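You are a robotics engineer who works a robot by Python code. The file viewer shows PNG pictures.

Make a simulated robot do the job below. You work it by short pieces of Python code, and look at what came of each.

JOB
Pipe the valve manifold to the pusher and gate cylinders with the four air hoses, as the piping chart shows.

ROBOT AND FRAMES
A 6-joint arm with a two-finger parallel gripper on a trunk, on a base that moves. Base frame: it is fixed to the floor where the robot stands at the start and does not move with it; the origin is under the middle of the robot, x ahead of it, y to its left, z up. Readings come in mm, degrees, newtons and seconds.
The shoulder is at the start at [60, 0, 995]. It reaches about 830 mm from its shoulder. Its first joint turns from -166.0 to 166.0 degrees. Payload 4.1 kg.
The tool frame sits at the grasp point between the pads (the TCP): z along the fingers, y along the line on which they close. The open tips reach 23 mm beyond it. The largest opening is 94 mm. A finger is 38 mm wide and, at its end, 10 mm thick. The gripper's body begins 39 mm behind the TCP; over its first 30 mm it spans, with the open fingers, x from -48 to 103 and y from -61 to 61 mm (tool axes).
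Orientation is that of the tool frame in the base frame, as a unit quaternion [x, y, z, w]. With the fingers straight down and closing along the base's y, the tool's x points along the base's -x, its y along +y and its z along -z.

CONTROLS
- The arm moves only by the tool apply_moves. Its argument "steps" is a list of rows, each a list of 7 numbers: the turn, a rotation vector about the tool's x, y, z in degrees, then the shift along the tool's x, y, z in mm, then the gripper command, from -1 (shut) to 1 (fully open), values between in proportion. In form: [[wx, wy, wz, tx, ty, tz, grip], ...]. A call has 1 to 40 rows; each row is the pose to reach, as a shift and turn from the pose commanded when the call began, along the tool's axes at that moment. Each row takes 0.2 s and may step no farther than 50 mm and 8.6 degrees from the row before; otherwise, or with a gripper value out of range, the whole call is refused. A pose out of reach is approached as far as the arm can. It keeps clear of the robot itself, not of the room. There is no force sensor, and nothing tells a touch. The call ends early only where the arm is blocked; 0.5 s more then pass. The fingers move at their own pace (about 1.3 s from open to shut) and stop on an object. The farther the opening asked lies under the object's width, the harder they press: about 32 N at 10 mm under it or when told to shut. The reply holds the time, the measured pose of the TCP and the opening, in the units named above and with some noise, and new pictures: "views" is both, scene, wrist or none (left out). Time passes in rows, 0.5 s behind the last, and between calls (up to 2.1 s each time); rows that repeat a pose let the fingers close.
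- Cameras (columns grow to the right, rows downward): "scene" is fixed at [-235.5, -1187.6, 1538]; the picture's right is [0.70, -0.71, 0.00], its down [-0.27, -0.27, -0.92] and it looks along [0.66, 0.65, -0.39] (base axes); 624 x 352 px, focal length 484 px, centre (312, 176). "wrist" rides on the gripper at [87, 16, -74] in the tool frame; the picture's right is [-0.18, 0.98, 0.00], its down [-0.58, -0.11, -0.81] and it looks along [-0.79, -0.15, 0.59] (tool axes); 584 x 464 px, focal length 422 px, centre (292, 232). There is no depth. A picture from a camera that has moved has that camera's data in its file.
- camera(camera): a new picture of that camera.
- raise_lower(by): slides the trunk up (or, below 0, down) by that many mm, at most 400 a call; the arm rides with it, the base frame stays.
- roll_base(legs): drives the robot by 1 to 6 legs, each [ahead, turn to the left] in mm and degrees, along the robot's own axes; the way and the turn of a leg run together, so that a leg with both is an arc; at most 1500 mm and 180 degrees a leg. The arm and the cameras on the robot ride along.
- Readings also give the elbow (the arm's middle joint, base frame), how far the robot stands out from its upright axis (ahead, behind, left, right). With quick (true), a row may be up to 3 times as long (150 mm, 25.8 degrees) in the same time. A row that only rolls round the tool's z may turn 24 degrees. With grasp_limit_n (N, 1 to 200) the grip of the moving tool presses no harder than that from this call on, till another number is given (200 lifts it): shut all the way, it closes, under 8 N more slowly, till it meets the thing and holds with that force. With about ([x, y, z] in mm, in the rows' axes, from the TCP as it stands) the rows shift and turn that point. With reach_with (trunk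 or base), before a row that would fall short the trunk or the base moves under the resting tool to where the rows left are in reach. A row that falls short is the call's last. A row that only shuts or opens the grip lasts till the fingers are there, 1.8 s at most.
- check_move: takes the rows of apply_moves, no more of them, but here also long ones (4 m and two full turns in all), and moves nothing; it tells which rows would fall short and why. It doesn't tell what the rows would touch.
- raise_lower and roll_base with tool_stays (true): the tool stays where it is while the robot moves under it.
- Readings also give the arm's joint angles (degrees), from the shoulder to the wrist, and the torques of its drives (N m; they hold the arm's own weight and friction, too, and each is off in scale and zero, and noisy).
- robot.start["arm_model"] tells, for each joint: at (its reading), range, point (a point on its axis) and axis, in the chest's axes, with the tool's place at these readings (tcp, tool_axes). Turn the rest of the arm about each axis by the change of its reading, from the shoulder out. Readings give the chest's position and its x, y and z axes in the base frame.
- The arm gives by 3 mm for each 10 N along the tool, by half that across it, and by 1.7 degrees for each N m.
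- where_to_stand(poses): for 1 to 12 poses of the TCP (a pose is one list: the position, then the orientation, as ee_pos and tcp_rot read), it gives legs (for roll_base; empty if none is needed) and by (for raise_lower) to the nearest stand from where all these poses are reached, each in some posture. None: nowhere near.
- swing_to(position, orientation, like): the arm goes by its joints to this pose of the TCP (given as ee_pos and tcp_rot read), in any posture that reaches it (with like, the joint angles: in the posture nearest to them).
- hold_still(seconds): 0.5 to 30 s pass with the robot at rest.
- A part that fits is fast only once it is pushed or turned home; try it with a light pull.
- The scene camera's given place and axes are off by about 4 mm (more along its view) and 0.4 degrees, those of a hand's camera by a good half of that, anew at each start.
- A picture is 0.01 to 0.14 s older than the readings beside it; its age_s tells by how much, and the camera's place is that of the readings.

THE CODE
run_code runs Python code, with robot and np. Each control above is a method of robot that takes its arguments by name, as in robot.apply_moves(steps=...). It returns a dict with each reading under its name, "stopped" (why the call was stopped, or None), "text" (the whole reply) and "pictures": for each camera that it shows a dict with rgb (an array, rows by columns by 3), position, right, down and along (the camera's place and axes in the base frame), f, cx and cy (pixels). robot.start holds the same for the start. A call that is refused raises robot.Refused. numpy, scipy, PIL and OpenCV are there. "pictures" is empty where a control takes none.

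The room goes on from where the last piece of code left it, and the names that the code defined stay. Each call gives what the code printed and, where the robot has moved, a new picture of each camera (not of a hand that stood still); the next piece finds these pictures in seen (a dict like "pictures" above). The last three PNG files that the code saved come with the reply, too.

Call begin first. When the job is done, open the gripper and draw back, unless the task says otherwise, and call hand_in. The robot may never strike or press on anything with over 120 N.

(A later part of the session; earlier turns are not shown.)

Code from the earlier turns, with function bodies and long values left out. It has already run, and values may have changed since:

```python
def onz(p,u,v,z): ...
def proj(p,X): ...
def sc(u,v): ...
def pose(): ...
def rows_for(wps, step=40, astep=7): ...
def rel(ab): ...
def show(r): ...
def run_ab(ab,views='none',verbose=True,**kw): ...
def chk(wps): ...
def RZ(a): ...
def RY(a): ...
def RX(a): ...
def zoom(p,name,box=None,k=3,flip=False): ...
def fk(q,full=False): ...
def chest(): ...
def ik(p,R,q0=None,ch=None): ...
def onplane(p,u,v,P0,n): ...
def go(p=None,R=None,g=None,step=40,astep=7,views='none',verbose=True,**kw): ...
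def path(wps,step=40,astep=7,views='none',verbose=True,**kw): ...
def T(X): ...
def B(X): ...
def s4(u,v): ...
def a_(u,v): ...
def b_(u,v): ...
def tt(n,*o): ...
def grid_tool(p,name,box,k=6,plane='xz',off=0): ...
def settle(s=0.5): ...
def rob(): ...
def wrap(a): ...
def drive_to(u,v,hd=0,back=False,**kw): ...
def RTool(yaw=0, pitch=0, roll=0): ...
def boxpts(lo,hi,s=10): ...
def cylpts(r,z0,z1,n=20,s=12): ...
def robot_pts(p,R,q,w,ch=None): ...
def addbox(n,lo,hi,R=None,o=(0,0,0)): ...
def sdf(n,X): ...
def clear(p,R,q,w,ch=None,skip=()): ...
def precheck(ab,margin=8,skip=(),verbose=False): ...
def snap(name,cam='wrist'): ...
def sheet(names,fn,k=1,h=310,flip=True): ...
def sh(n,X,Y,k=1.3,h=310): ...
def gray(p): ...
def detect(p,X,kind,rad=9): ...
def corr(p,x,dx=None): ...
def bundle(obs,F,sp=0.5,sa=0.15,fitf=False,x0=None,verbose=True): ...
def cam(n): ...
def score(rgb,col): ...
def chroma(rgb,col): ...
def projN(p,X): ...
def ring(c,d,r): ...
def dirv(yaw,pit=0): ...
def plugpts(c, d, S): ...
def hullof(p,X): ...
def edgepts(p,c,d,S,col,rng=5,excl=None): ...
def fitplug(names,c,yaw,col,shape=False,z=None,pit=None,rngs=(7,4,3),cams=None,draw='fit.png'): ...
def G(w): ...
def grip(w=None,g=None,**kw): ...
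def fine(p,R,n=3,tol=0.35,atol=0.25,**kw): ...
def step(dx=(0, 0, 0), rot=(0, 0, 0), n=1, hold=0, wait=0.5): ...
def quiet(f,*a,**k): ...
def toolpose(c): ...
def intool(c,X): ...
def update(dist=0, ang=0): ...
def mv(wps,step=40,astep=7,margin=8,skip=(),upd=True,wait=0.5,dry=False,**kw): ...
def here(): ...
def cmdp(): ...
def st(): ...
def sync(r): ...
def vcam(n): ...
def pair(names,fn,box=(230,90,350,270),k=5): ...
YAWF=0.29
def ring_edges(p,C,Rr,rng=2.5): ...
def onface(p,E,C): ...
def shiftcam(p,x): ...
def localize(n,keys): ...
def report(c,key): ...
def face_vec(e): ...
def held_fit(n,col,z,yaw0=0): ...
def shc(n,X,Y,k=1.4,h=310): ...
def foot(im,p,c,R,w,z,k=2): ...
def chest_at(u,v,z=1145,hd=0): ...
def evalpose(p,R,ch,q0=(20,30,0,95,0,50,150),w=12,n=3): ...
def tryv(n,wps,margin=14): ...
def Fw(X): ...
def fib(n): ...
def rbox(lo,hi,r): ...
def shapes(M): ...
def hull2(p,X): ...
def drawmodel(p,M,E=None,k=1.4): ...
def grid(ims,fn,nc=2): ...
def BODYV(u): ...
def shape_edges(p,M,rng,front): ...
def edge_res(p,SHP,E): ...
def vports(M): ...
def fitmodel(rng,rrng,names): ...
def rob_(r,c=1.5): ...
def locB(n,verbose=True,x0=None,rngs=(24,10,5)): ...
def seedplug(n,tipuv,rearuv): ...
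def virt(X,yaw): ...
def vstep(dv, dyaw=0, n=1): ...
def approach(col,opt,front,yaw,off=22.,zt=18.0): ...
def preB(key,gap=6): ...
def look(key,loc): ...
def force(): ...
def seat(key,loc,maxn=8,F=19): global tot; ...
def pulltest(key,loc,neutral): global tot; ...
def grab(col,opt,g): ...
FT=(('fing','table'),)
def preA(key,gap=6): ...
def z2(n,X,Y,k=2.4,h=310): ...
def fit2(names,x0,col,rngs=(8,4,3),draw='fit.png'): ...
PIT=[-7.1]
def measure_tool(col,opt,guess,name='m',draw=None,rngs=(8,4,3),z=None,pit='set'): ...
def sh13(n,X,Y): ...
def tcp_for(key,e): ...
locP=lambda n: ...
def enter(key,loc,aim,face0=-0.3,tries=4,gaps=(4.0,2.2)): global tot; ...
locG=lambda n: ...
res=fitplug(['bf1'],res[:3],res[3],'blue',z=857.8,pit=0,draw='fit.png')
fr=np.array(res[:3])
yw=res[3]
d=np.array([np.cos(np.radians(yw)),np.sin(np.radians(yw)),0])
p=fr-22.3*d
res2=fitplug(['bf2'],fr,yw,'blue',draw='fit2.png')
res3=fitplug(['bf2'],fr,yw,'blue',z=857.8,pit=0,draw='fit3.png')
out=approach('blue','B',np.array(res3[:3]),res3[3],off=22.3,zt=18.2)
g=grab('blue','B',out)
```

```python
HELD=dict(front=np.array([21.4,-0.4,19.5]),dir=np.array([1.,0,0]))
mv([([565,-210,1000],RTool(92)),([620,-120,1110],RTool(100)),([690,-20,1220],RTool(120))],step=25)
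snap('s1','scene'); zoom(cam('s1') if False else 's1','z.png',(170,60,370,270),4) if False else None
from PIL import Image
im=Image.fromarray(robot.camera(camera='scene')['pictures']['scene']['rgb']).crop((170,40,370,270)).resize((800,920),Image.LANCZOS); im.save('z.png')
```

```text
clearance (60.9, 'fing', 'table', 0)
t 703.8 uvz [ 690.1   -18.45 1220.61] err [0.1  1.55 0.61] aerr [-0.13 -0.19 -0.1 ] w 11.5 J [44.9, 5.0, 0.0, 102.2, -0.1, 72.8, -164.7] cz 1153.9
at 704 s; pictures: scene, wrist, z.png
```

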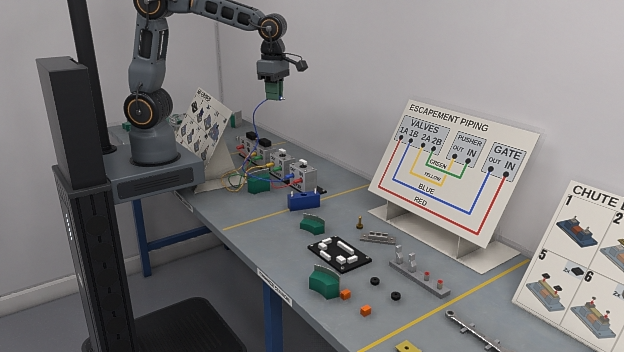

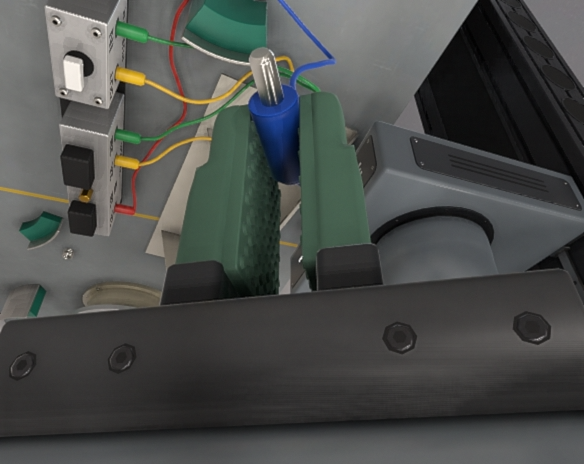

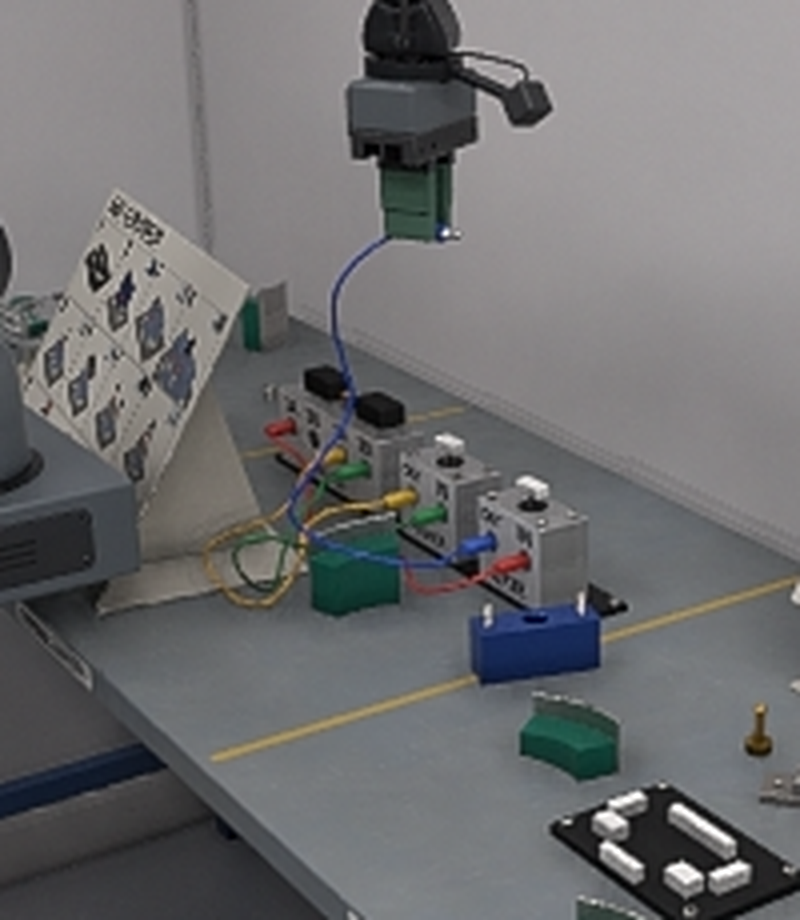

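```python
mv([([750,40,1300],RTool(130)),([790,120,1310],RTool(143)),([805,220,1280],RTool(158))],step=25)
def zs(box=(170,40,370,270),fn='z.png',k=4):
    im=Image.fromarray(robot.camera(camera='scene')['pictures']['scene']['rgb']).crop(box); im=im.resize((im.width*k,im.height*k),Image.LANCZOS); im.save(fn)
zs((170,10,370,240))
```

```text
clearance (154.4, 'cam', 'wall', 13)
t 707.6 uvz [ 805.48  219.28 1281.91] err [ 0.48 -0.72  1.91] aerr [-0.08  0.14  0.23] w 11.5 J [6.0, 4.3, 0.0, 92.7, -0.1, 82.9, -163.4] cz 1153.9
at 708 s; pictures: scene, wrist, z.png
```

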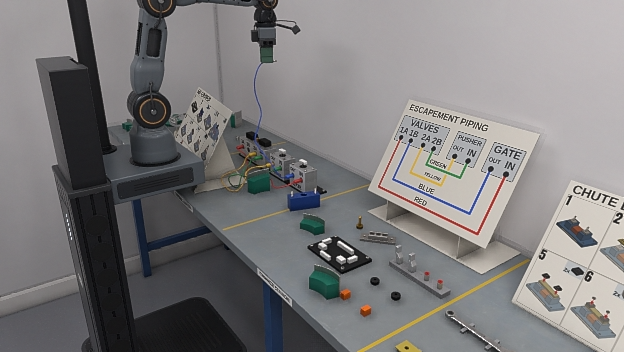

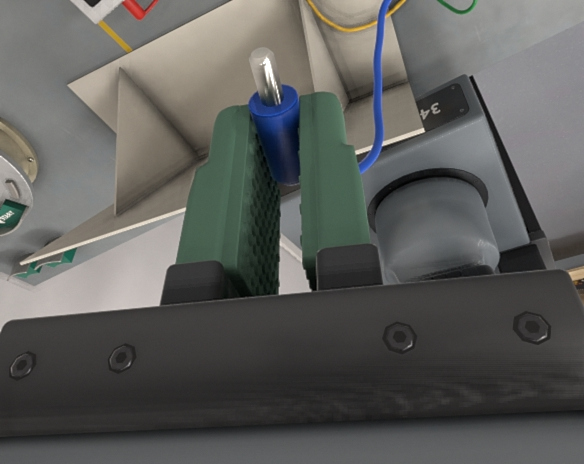

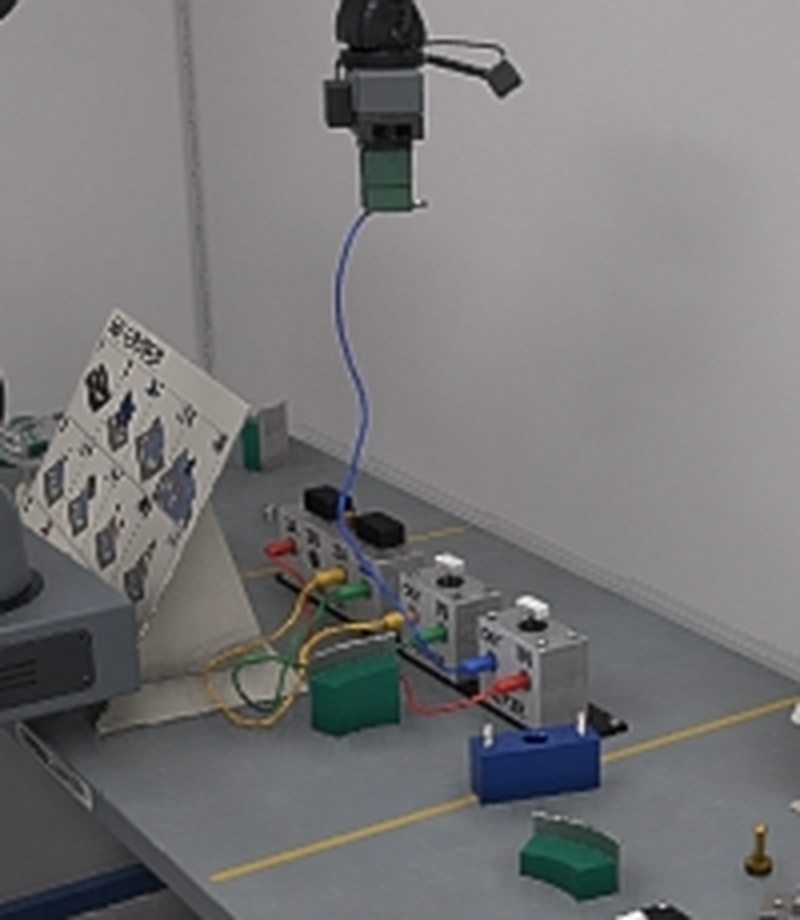

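```python
pb=preB('1B'); print(pb)
mv([([800,310,1200],RTool(170)),([790,381,1100],RTool(180+YAWF)),([772,381,1000],RTool(180+YAWF))],step=25)
zs((170,40,370,240))
```

```text
[764.5  381.04 919.29]
  clearance (33.2, 'fing', 'sol', 14)
t 711.5 uvz [ 771.79  380.14 1002.41] err [-0.21 -0.86  2.41] aerr [-0.    0.    0.22] w 11.5 J [-18.1, 22.6, 0.0, 120.9, -0.1, 36.4, -161.5] cz 1153.9
at 711 s; pictures: scene, wrist, z.png
```

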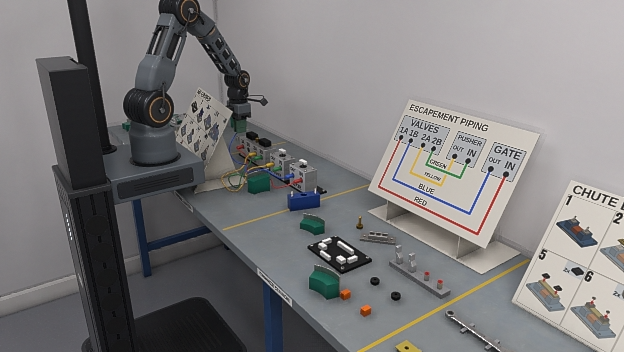

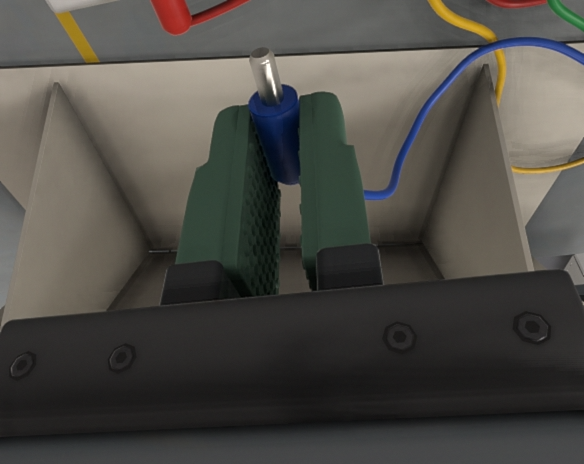

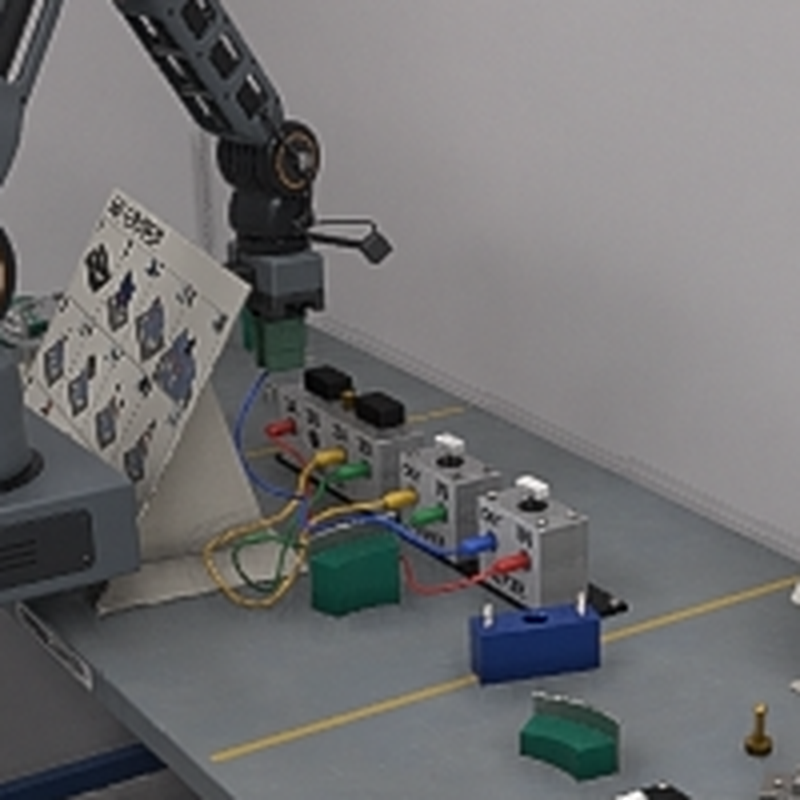

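```python
mv([([764.5,381,965],),([764.5,381,940],)],step=12,margin=4)
settle(); print(st())
zs((200,70,340,210),k=6)
```

```text
clearance (20.3, 'fing', 'valv', 6)
t 713.8 uvz [764.24 379.77 938.21] err [-0.26 -1.23 -1.79] aerr [-0.    0.    0.16] w 11.5 J [-18.4, 31.6, 0.0, 122.3, -0.2, 26.1, -161.1] cz 1153.9
t 714.3 uvz [764.24 379.77 938.21] err [0. 0. 0.] aerr [0. 0. 0.] w 11.5 J [-18.4, 31.6, 0.0, 122.3, -0.2, 26.1, -161.1] cz 1153.9
None
at 714 s; pictures: scene, wrist, z.png
```

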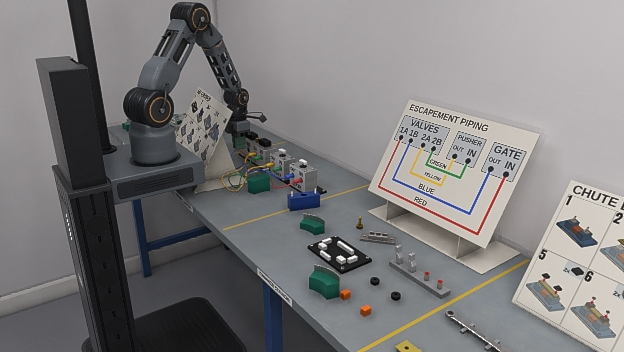

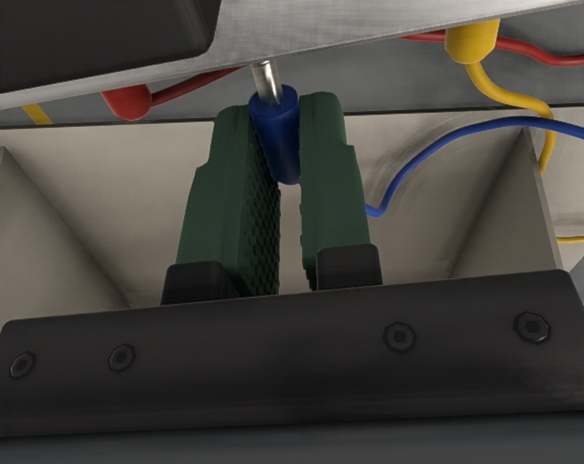

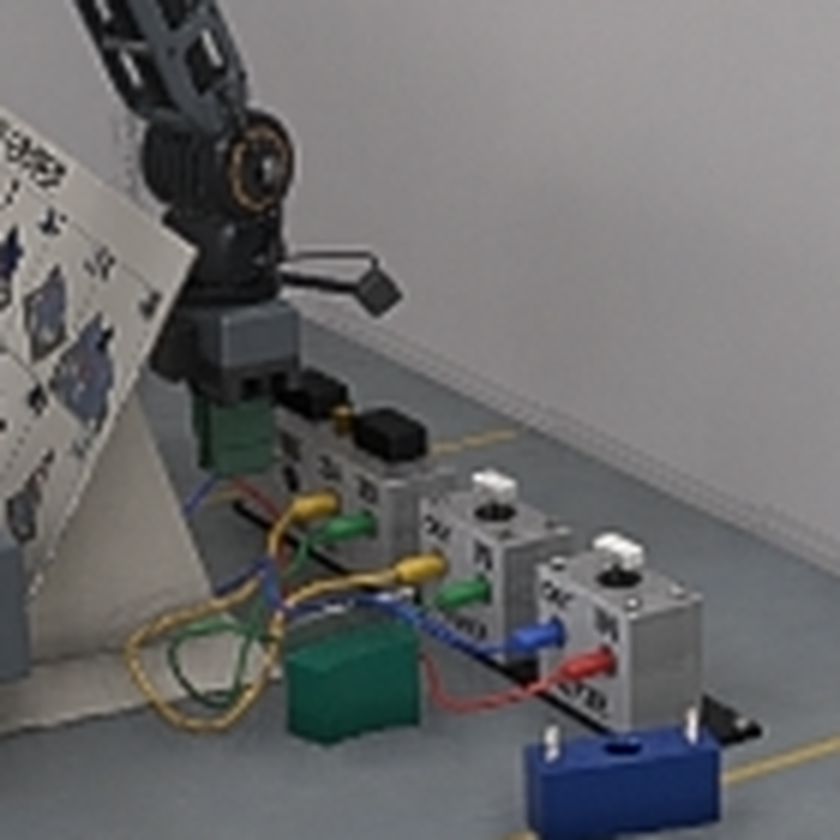

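```python
mv([(pb,)],step=8,margin=1)
settle(); print(st())
print(look('1B',locB))
zs((200,70,340,210),k=6)
```

```text
clearance (19.6, 'fore', 'board', 2)
t 715.8 uvz [763.84 383.57 920.71] err [-0.65  2.53  1.42] aerr [0. 0. 0.] w 11.5 J [-18.9, 34.6, 0.0, 121.6, -0.2, 23.8, -160.7] cz 1153.9
t 716.3 uvz [763.75 383.55 920.71] err [0. 0. 0.] aerr [0. 0. 0.] w 11.5 J [-18.9, 34.6, 0.0, 121.6, -0.2, 23.8, -160.7] cz 1153.9
None
  locB {'blk': 60, 'sa': 45, 'sb': 0, 'hx': 24} shift [ 1.06  0.06  0.79 -0.09  0.11 -0.15] sd [0.2  0.15 0.27] med 0.49
  tip-port (in,left,up) [-6.91  1.33  1.01] front gap 18.91 axis yaw,pitch [-0.3  -0.06]
     loc TCP [763.6  382.2  920.34] ee [763.75 383.55 920.71] camraw [762.61 382.05 919.44] tau [-1.45, -15.4, 0.39, -3.78, 0.04, 0.06, -0.01]
[-6.91  1.33  1.01]
at 716 s; pictures: scene, wrist, z.png
```

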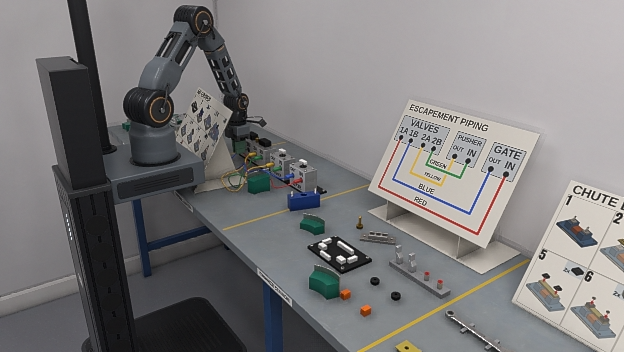

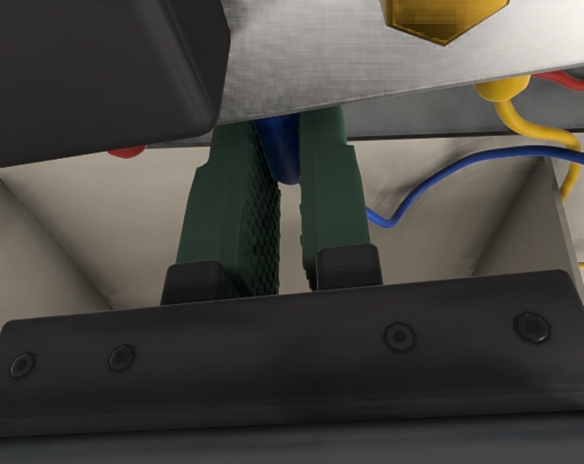

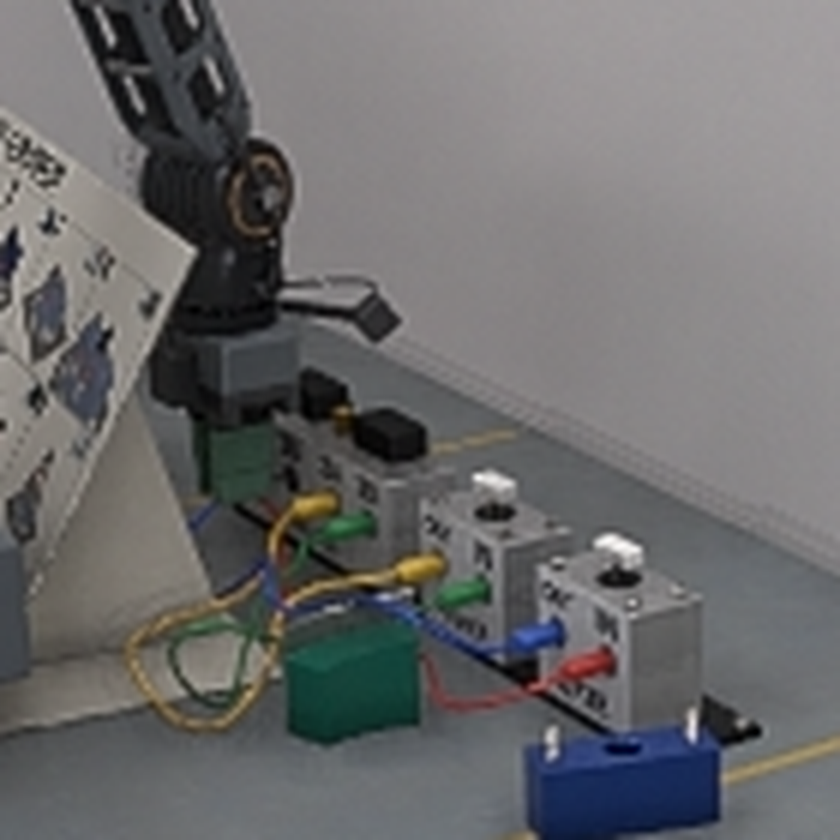

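```python
ok=enter('1B',locB,(0,0.3),face0=-0.6)
print(ok); print(st())
```

```text
start [-6.91  1.33  1.01]
  d [ 2.91 -1.33 -0.71] tip [-3.43  0.06 -0.67] F 0.2
  d [ 1.52 -0.03  0.48] tip [-1.66  0.81  0.19] F 0.1
  d [ 2.82 -0.27  0.04] tip [ 0.58  0.27 -0.11] F 0.7
  d [2.5 0.  0. ] tip [ 2.24  0.2  -0.09] F 3.0
entered; tot 3.245484169626671
True
t 720.3 uvz [773.2  380.81 919.11] err [-0.31 -1.16 -1.41] aerr [-0.11  0.01  0.  ] w 11.5 J [-18.2, 35.7, 0.0, 119.6, -0.1, 24.8, -161.5] cz 1153.9
None
at 720 s; pictures: scene, wrist
```

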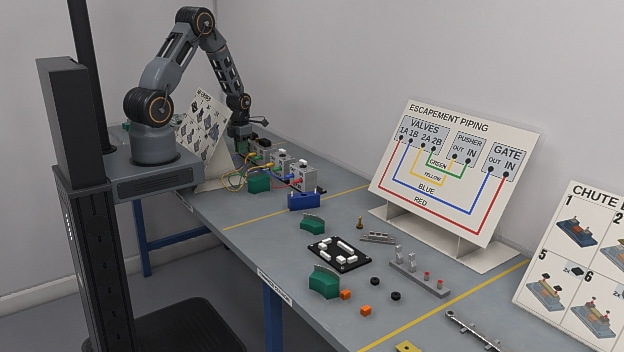

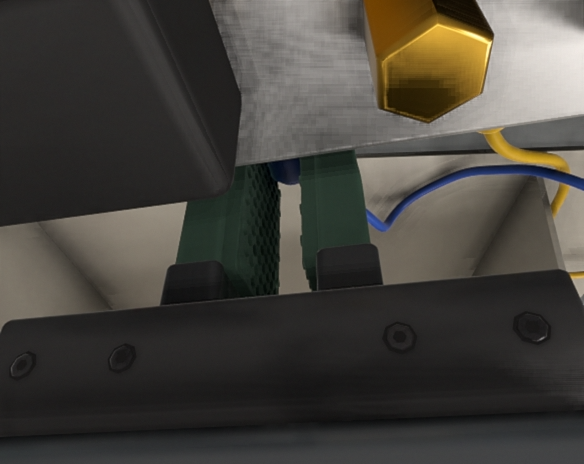

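```python
e=seat('1B',locB); print(e)
```

```text
6.245484169626671 tip [ 5.02  0.18 -0.16] F 3.1 ee [775.19 381.58 919.41]
9.245484169626671 tip [ 5.99  0.16 -0.24] F 6.2 ee [776.62 381.54 919.11]
12.245484169626671 tip [ 7.4   0.14 -0.2 ] F 10.4 ee [778.31 381.75 920.01]
15.245484169626671 tip [11.55  0.24 -0.19] F 9.1 ee [782.29 381.66 918.91]
18.24548416962667 tip [12.04  0.23 -0.14] F 13.9 ee [783.15 381.42 919.81]
20.24548416962667 tip [11.96  0.21 -0.26] F 17.9 ee [783.25 381.43 920.01]
22.24548416962667 tip [11.97  0.19 -0.23] F 21.8 ee [783.35 381.45 920.11]
[11.97  0.19 -0.23]
at 727 s; pictures: scene, wrist
```

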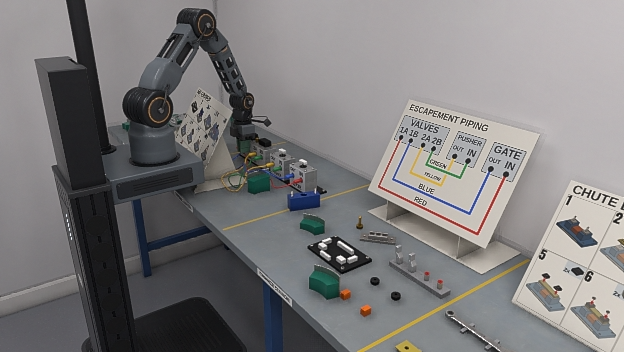

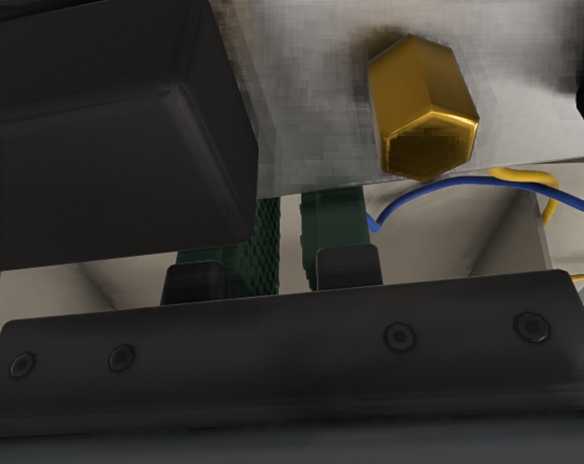

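```python
pulltest('1B',locB,12.3); print(st())
```

```text
12.3 tip [11.95  0.16 -0.12] tau6 -0.33
9.1 tip [11.89  0.19 -0.1 ] tau6 0.78
15.3 tip [12.01  0.19 -0.1 ] tau6 -1.22
12.3 tip [11.92  0.21 -0.19] tau6 -0.35
t 732.3 uvz [782.93 381.48 919.51] err [ 0.38 -0.54 -1.01] aerr [ 0.    0.   -0.23] w 11.5 J [-17.8, 36.5, 0.0, 117.8, -0.1, 25.7, -162.1] cz 1155.5
None
at 732 s; pictures: scene, wrist
```

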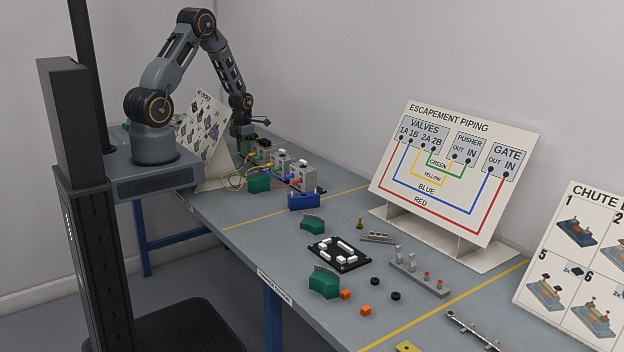

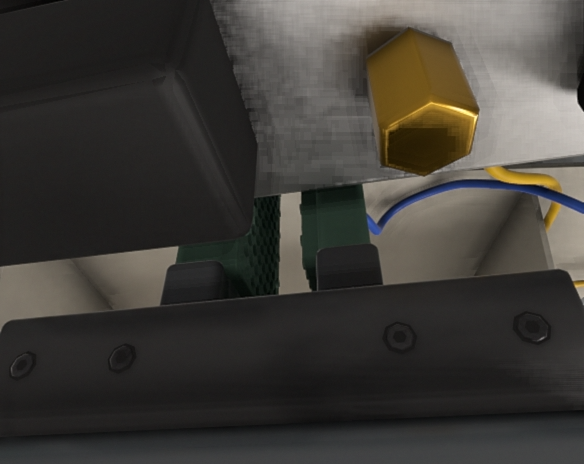

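```python
grip(w=26)
c=cmdp(); mv([([c[0]-3,c[1],c[2]+30],),([c[0]-3,c[1],1000],)],step=10,margin=1)
print(st())
zs((200,70,340,210),k=6)
```

```text
grip 26.4
  clearance (2.4, 'fing', 'valv', 0)
t 736.4 uvz [780.53 381.85 999.81] err [ 0.97 -0.17 -0.19] aerr [ 0.    0.   -0.23] w 26.4 J [-17.8, 24.1, 0.0, 119.2, -0.1, 36.7, -162.1] cz 1153.4
t 736.4 uvz [780.53 381.85 999.81] err [ 0.47 -0.08 -0.09] aerr [ 0.    0.   -0.11] w 26.4 J [-17.8, 24.1, 0.0, 119.2, -0.1, 36.7, -162.1] cz 1153.4
None
at 736 s; pictures: scene, wrist, z.png
```

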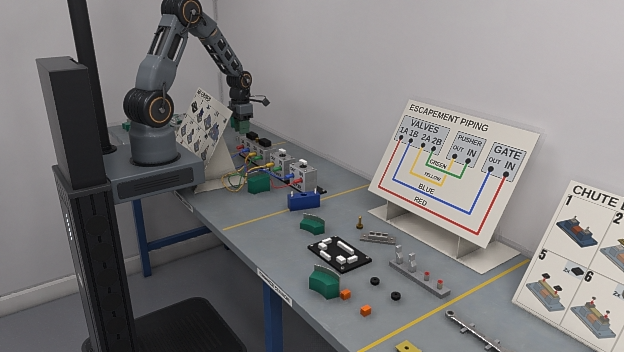

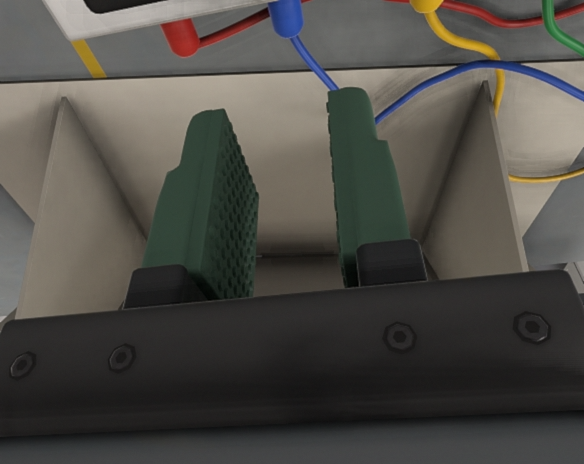

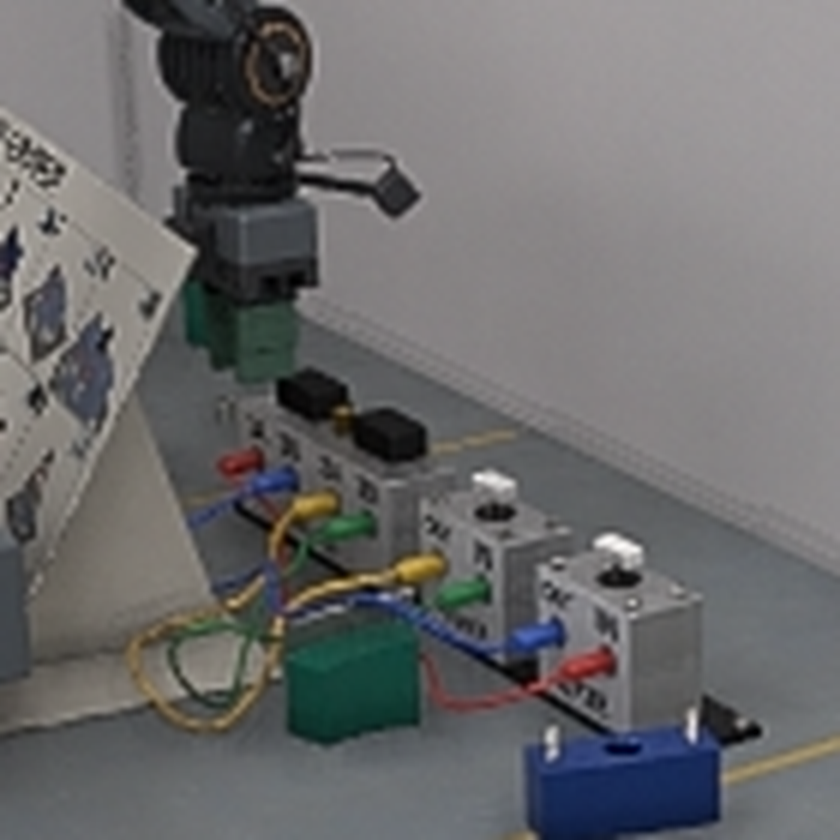

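```python
mv([([795,381,1100],),([800,340,1150],RTool(150)),([795,300,1150],RTool(90)),([790,270,1060],RTool(90))],step=30)
settle(); snap('fin1')
im=Image.fromarray(robot.camera(camera='wrist')['pictures']['wrist']['rgb']); im.resize((1168,928),Image.LANCZOS).save('w.png')
```

```text
clearance (43.2, 'ebox', 'board', 0)
t 741.7 uvz [ 788.7   269.17 1058.51] err [-1.3  -0.83 -1.49] aerr [-0.01 -0.16 -0.33] w 26.4 J [-1.1, 14.8, 0.0, 119.8, 0.3, 45.4, -89.0] cz 1153.4
at 742 s; pictures: scene, wrist, w.png
```

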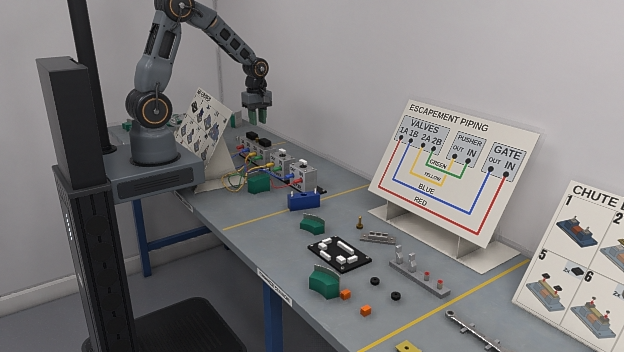

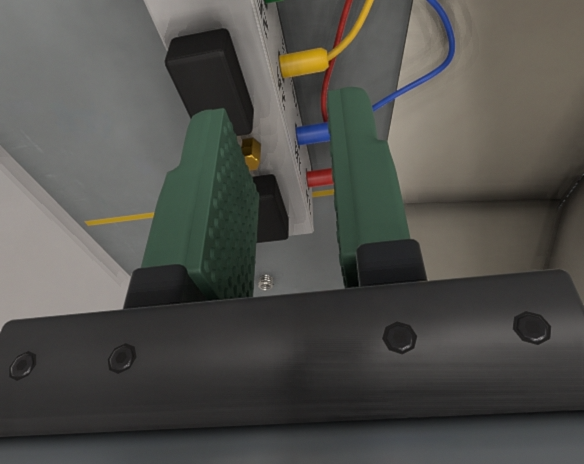

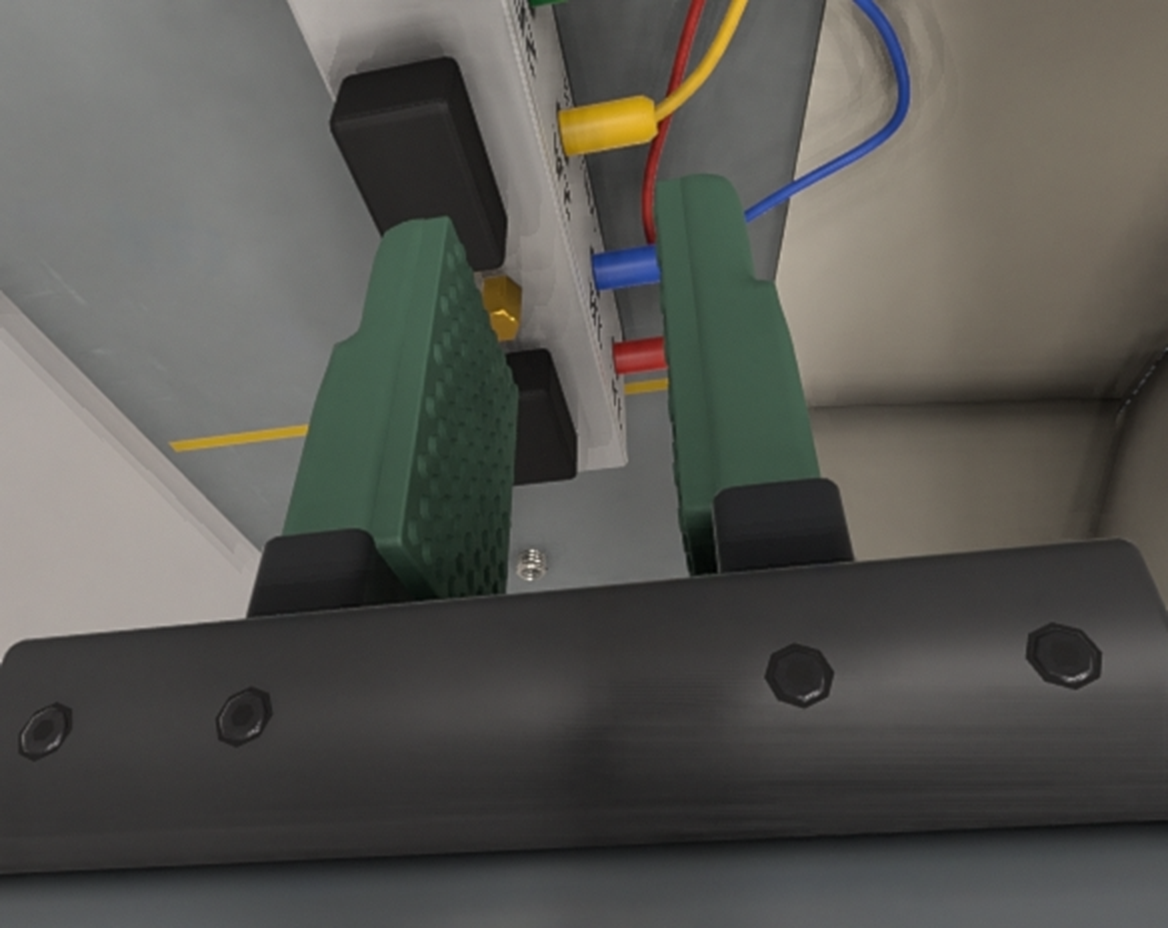

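```python
def wr(fn,k=2):
    im=Image.fromarray(robot.camera(camera='wrist')['pictures']['wrist']['rgb']); im=im.crop((100,0,500,300)); im.resize((im.width*3,im.height*3),Image.LANCZOS).save(fn)
mv([([795,220,1050],RTool(90),G(60))],step=20); settle(); wr('w1.png')
mv([([797,100,1050],RTool(90))],step=20); settle(); wr('w2.png')
mv([([798,-30,1050],RTool(90))],step=20); settle(); wr('w3.png')
```

```text
clearance (64.2, 'body', 'board', 0)
t 743.7 uvz [ 796.55  217.54 1050.31] err [ 1.55 -2.46  0.31] aerr [-0.31  0.19  0.15] w 60.5 J [6.3, 17.4, 0.0, 117.8, -0.1, 45.0, -95.6] cz 1153.4
  clearance (65.8, 'fing', 'knobs', 5)
t 746.3 uvz [ 796.39  102.12 1047.51] err [-0.61  2.12 -2.49] aerr [ 0.37 -0.44  0.15] w 60.5 J [22.5, 21.6, 0.0, 112.0, 0.6, 46.1, -112.4] cz 1153.4
  clearance (63.8, 'fing', 'knobs', 0)
t 749.1 uvz [ 799.87  -30.43 1050.41] err [ 1.87 -0.43  0.41] aerr [ 0.25  0.06 -0.42] w 60.5 J [36.8, 31.8, 0.0, 95.1, 0.0, 52.9, -126.7] cz 1153.4
at 750 s; pictures: scene, wrist, w1.png, w2.png, w3.png
```

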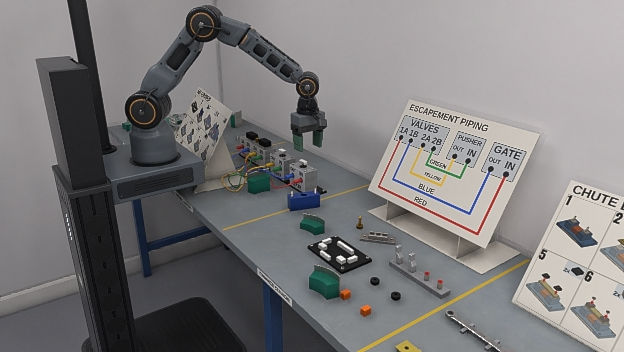

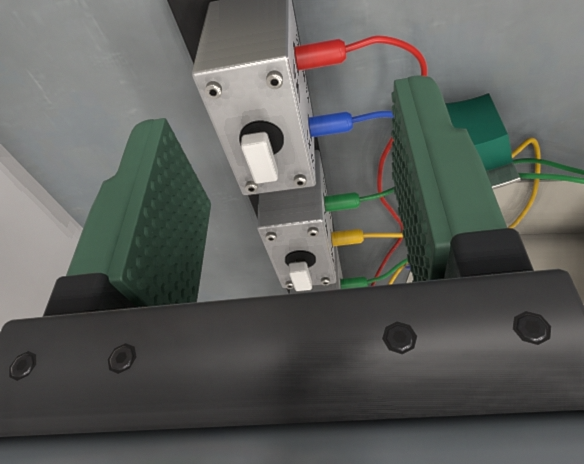

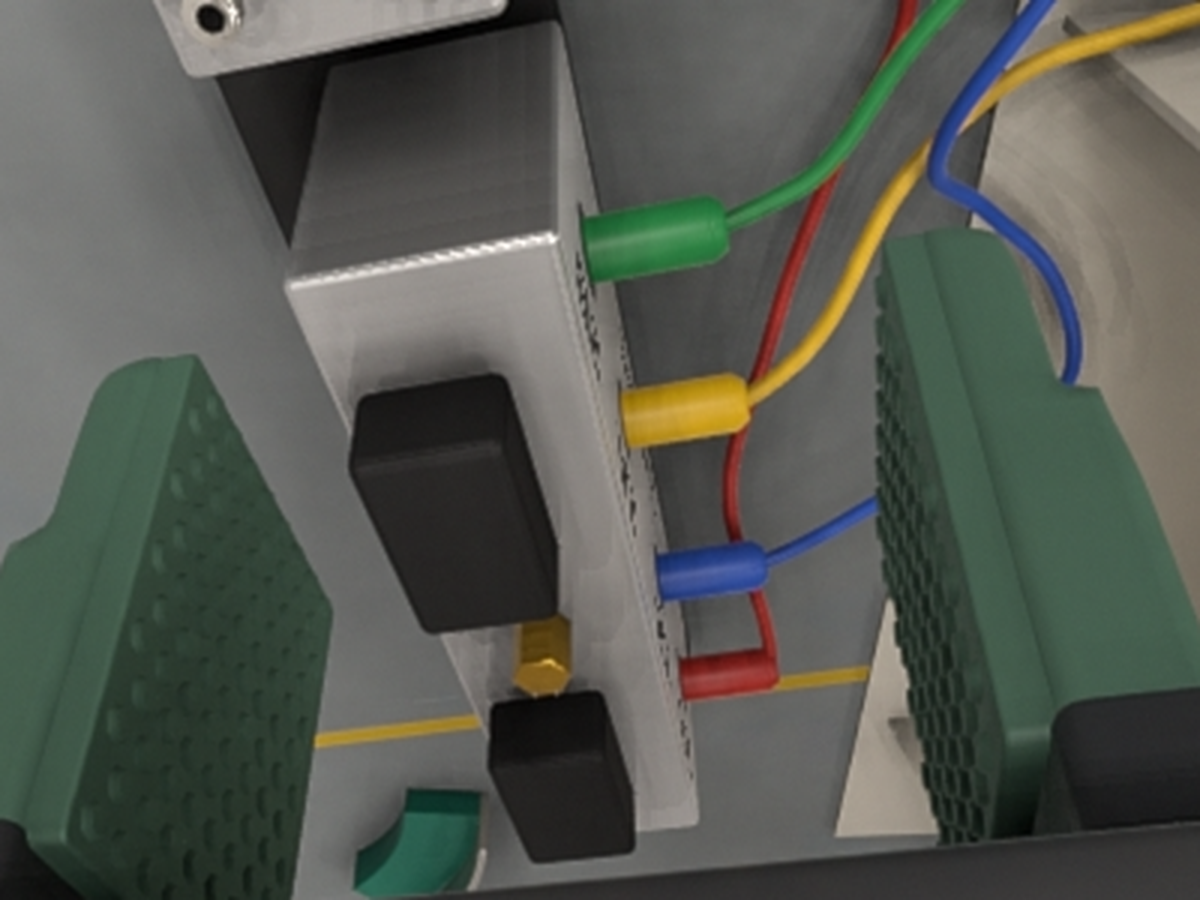

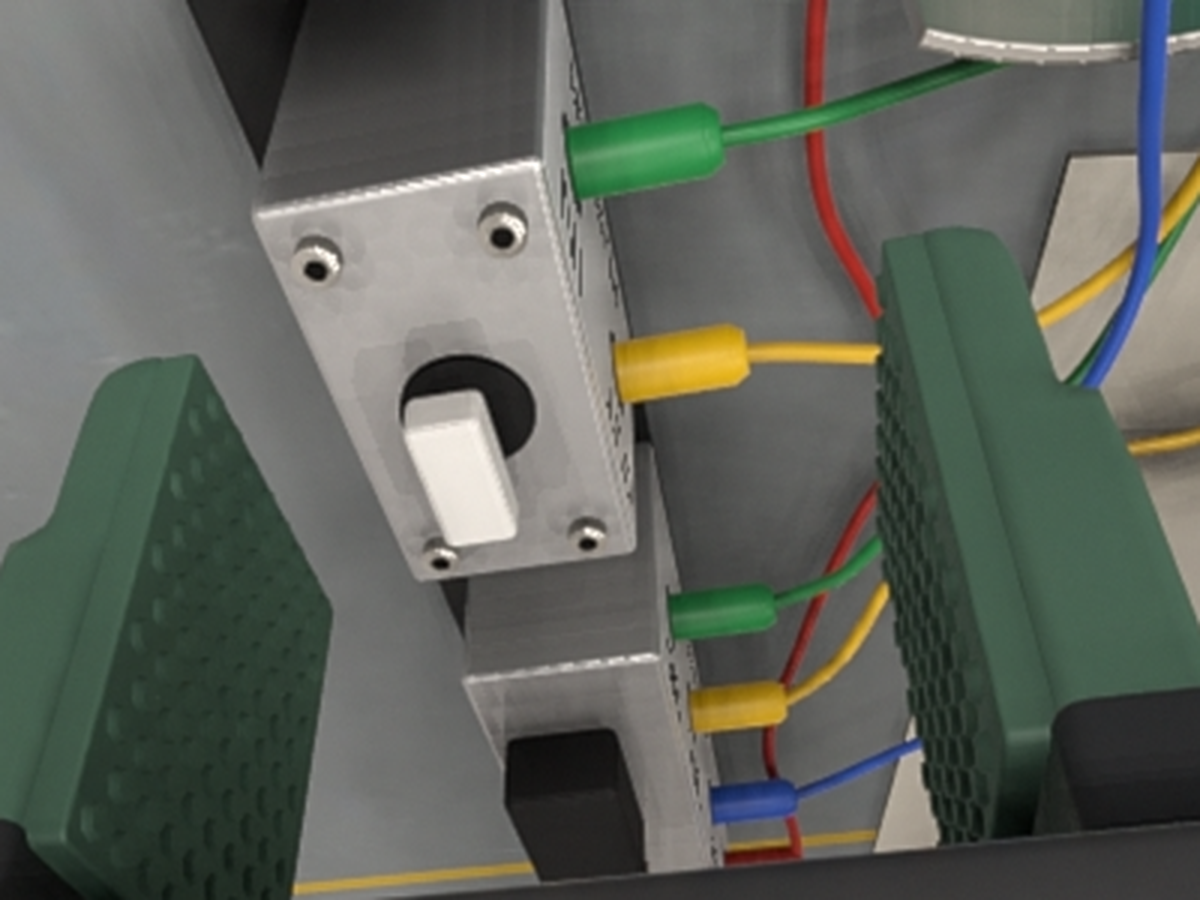

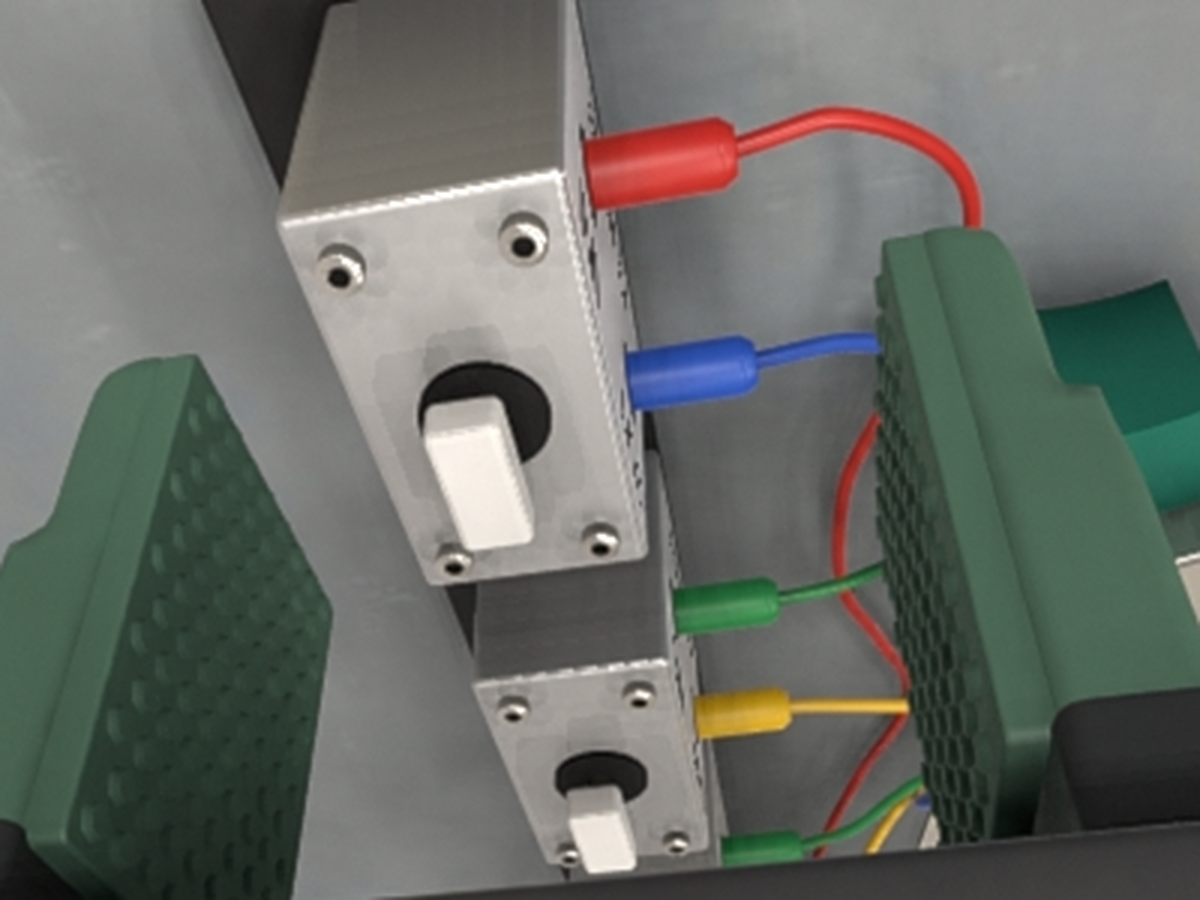

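```python
mv([([780,0,1200],RTool(60),1.0),([700,130,1290],RTool(20)),([660,255,1300],RTool(0))],step=40)
snap('fin_top')
im=Image.fromarray(robot.camera(camera='wrist')['pictures']['wrist']['rgb']).rotate(180); im.resize((1168,928),Image.LANCZOS).save('w1.png')
r=robot.roll_base(legs=[[-250,0]]); sync(r); print(r['stopped'],rob()); settle(); print(st())
a=robot.start['pictures']['scene']['rgb']; b=robot.camera(camera='scene')['pictures']['scene']['rgb']
box=(100,70,624,352)
A=Image.fromarray(a).crop(box); Bm=Image.fromarray(b).crop(box)
k=2.4
W,H=int(A.width*k),int(A.height*k)
o=Image.new('RGB',(W,2*H)); o.paste(A.resize((W,H),Image.LANCZOS),(0,0)); o.paste(Bm.resize((W,H),Image.LANCZOS),(0,H)); o.save('cmp.png')
d=np.abs(a.astype(float)-b.astype(float)).max(2)
Image.fromarray(np.clip(d*4,0,255).astype(np.uint8)).crop(box).resize((W,H),Image.LANCZOS).save('diff.png')
```

```text
clearance (102.7, 'fing', 'knobs', 0)
t 753.6 uvz [ 661.26  253.92 1300.91] err [ 1.26 -1.08  0.91] aerr [0.38 0.43 0.15] w 94.0 J [1.1, -22.1, 0.0, 114.7, -0.3, 87.8, -0.6] cz 1153.4
None (np.float64(100.33589540702961), np.float64(253.78181198200474), 0.8000000000000007)
t 755.9 uvz [ 414.6   253.99 1300.91] err [0. 0. 0.] aerr [0. 0. 0.] w 94.0 J [1.1, -22.1, 0.0, 114.7, -0.3, 87.8, -0.6] cz 1154.6
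None
at 756 s; pictures: scene, wrist, w1.png, cmp.png, diff.png
```

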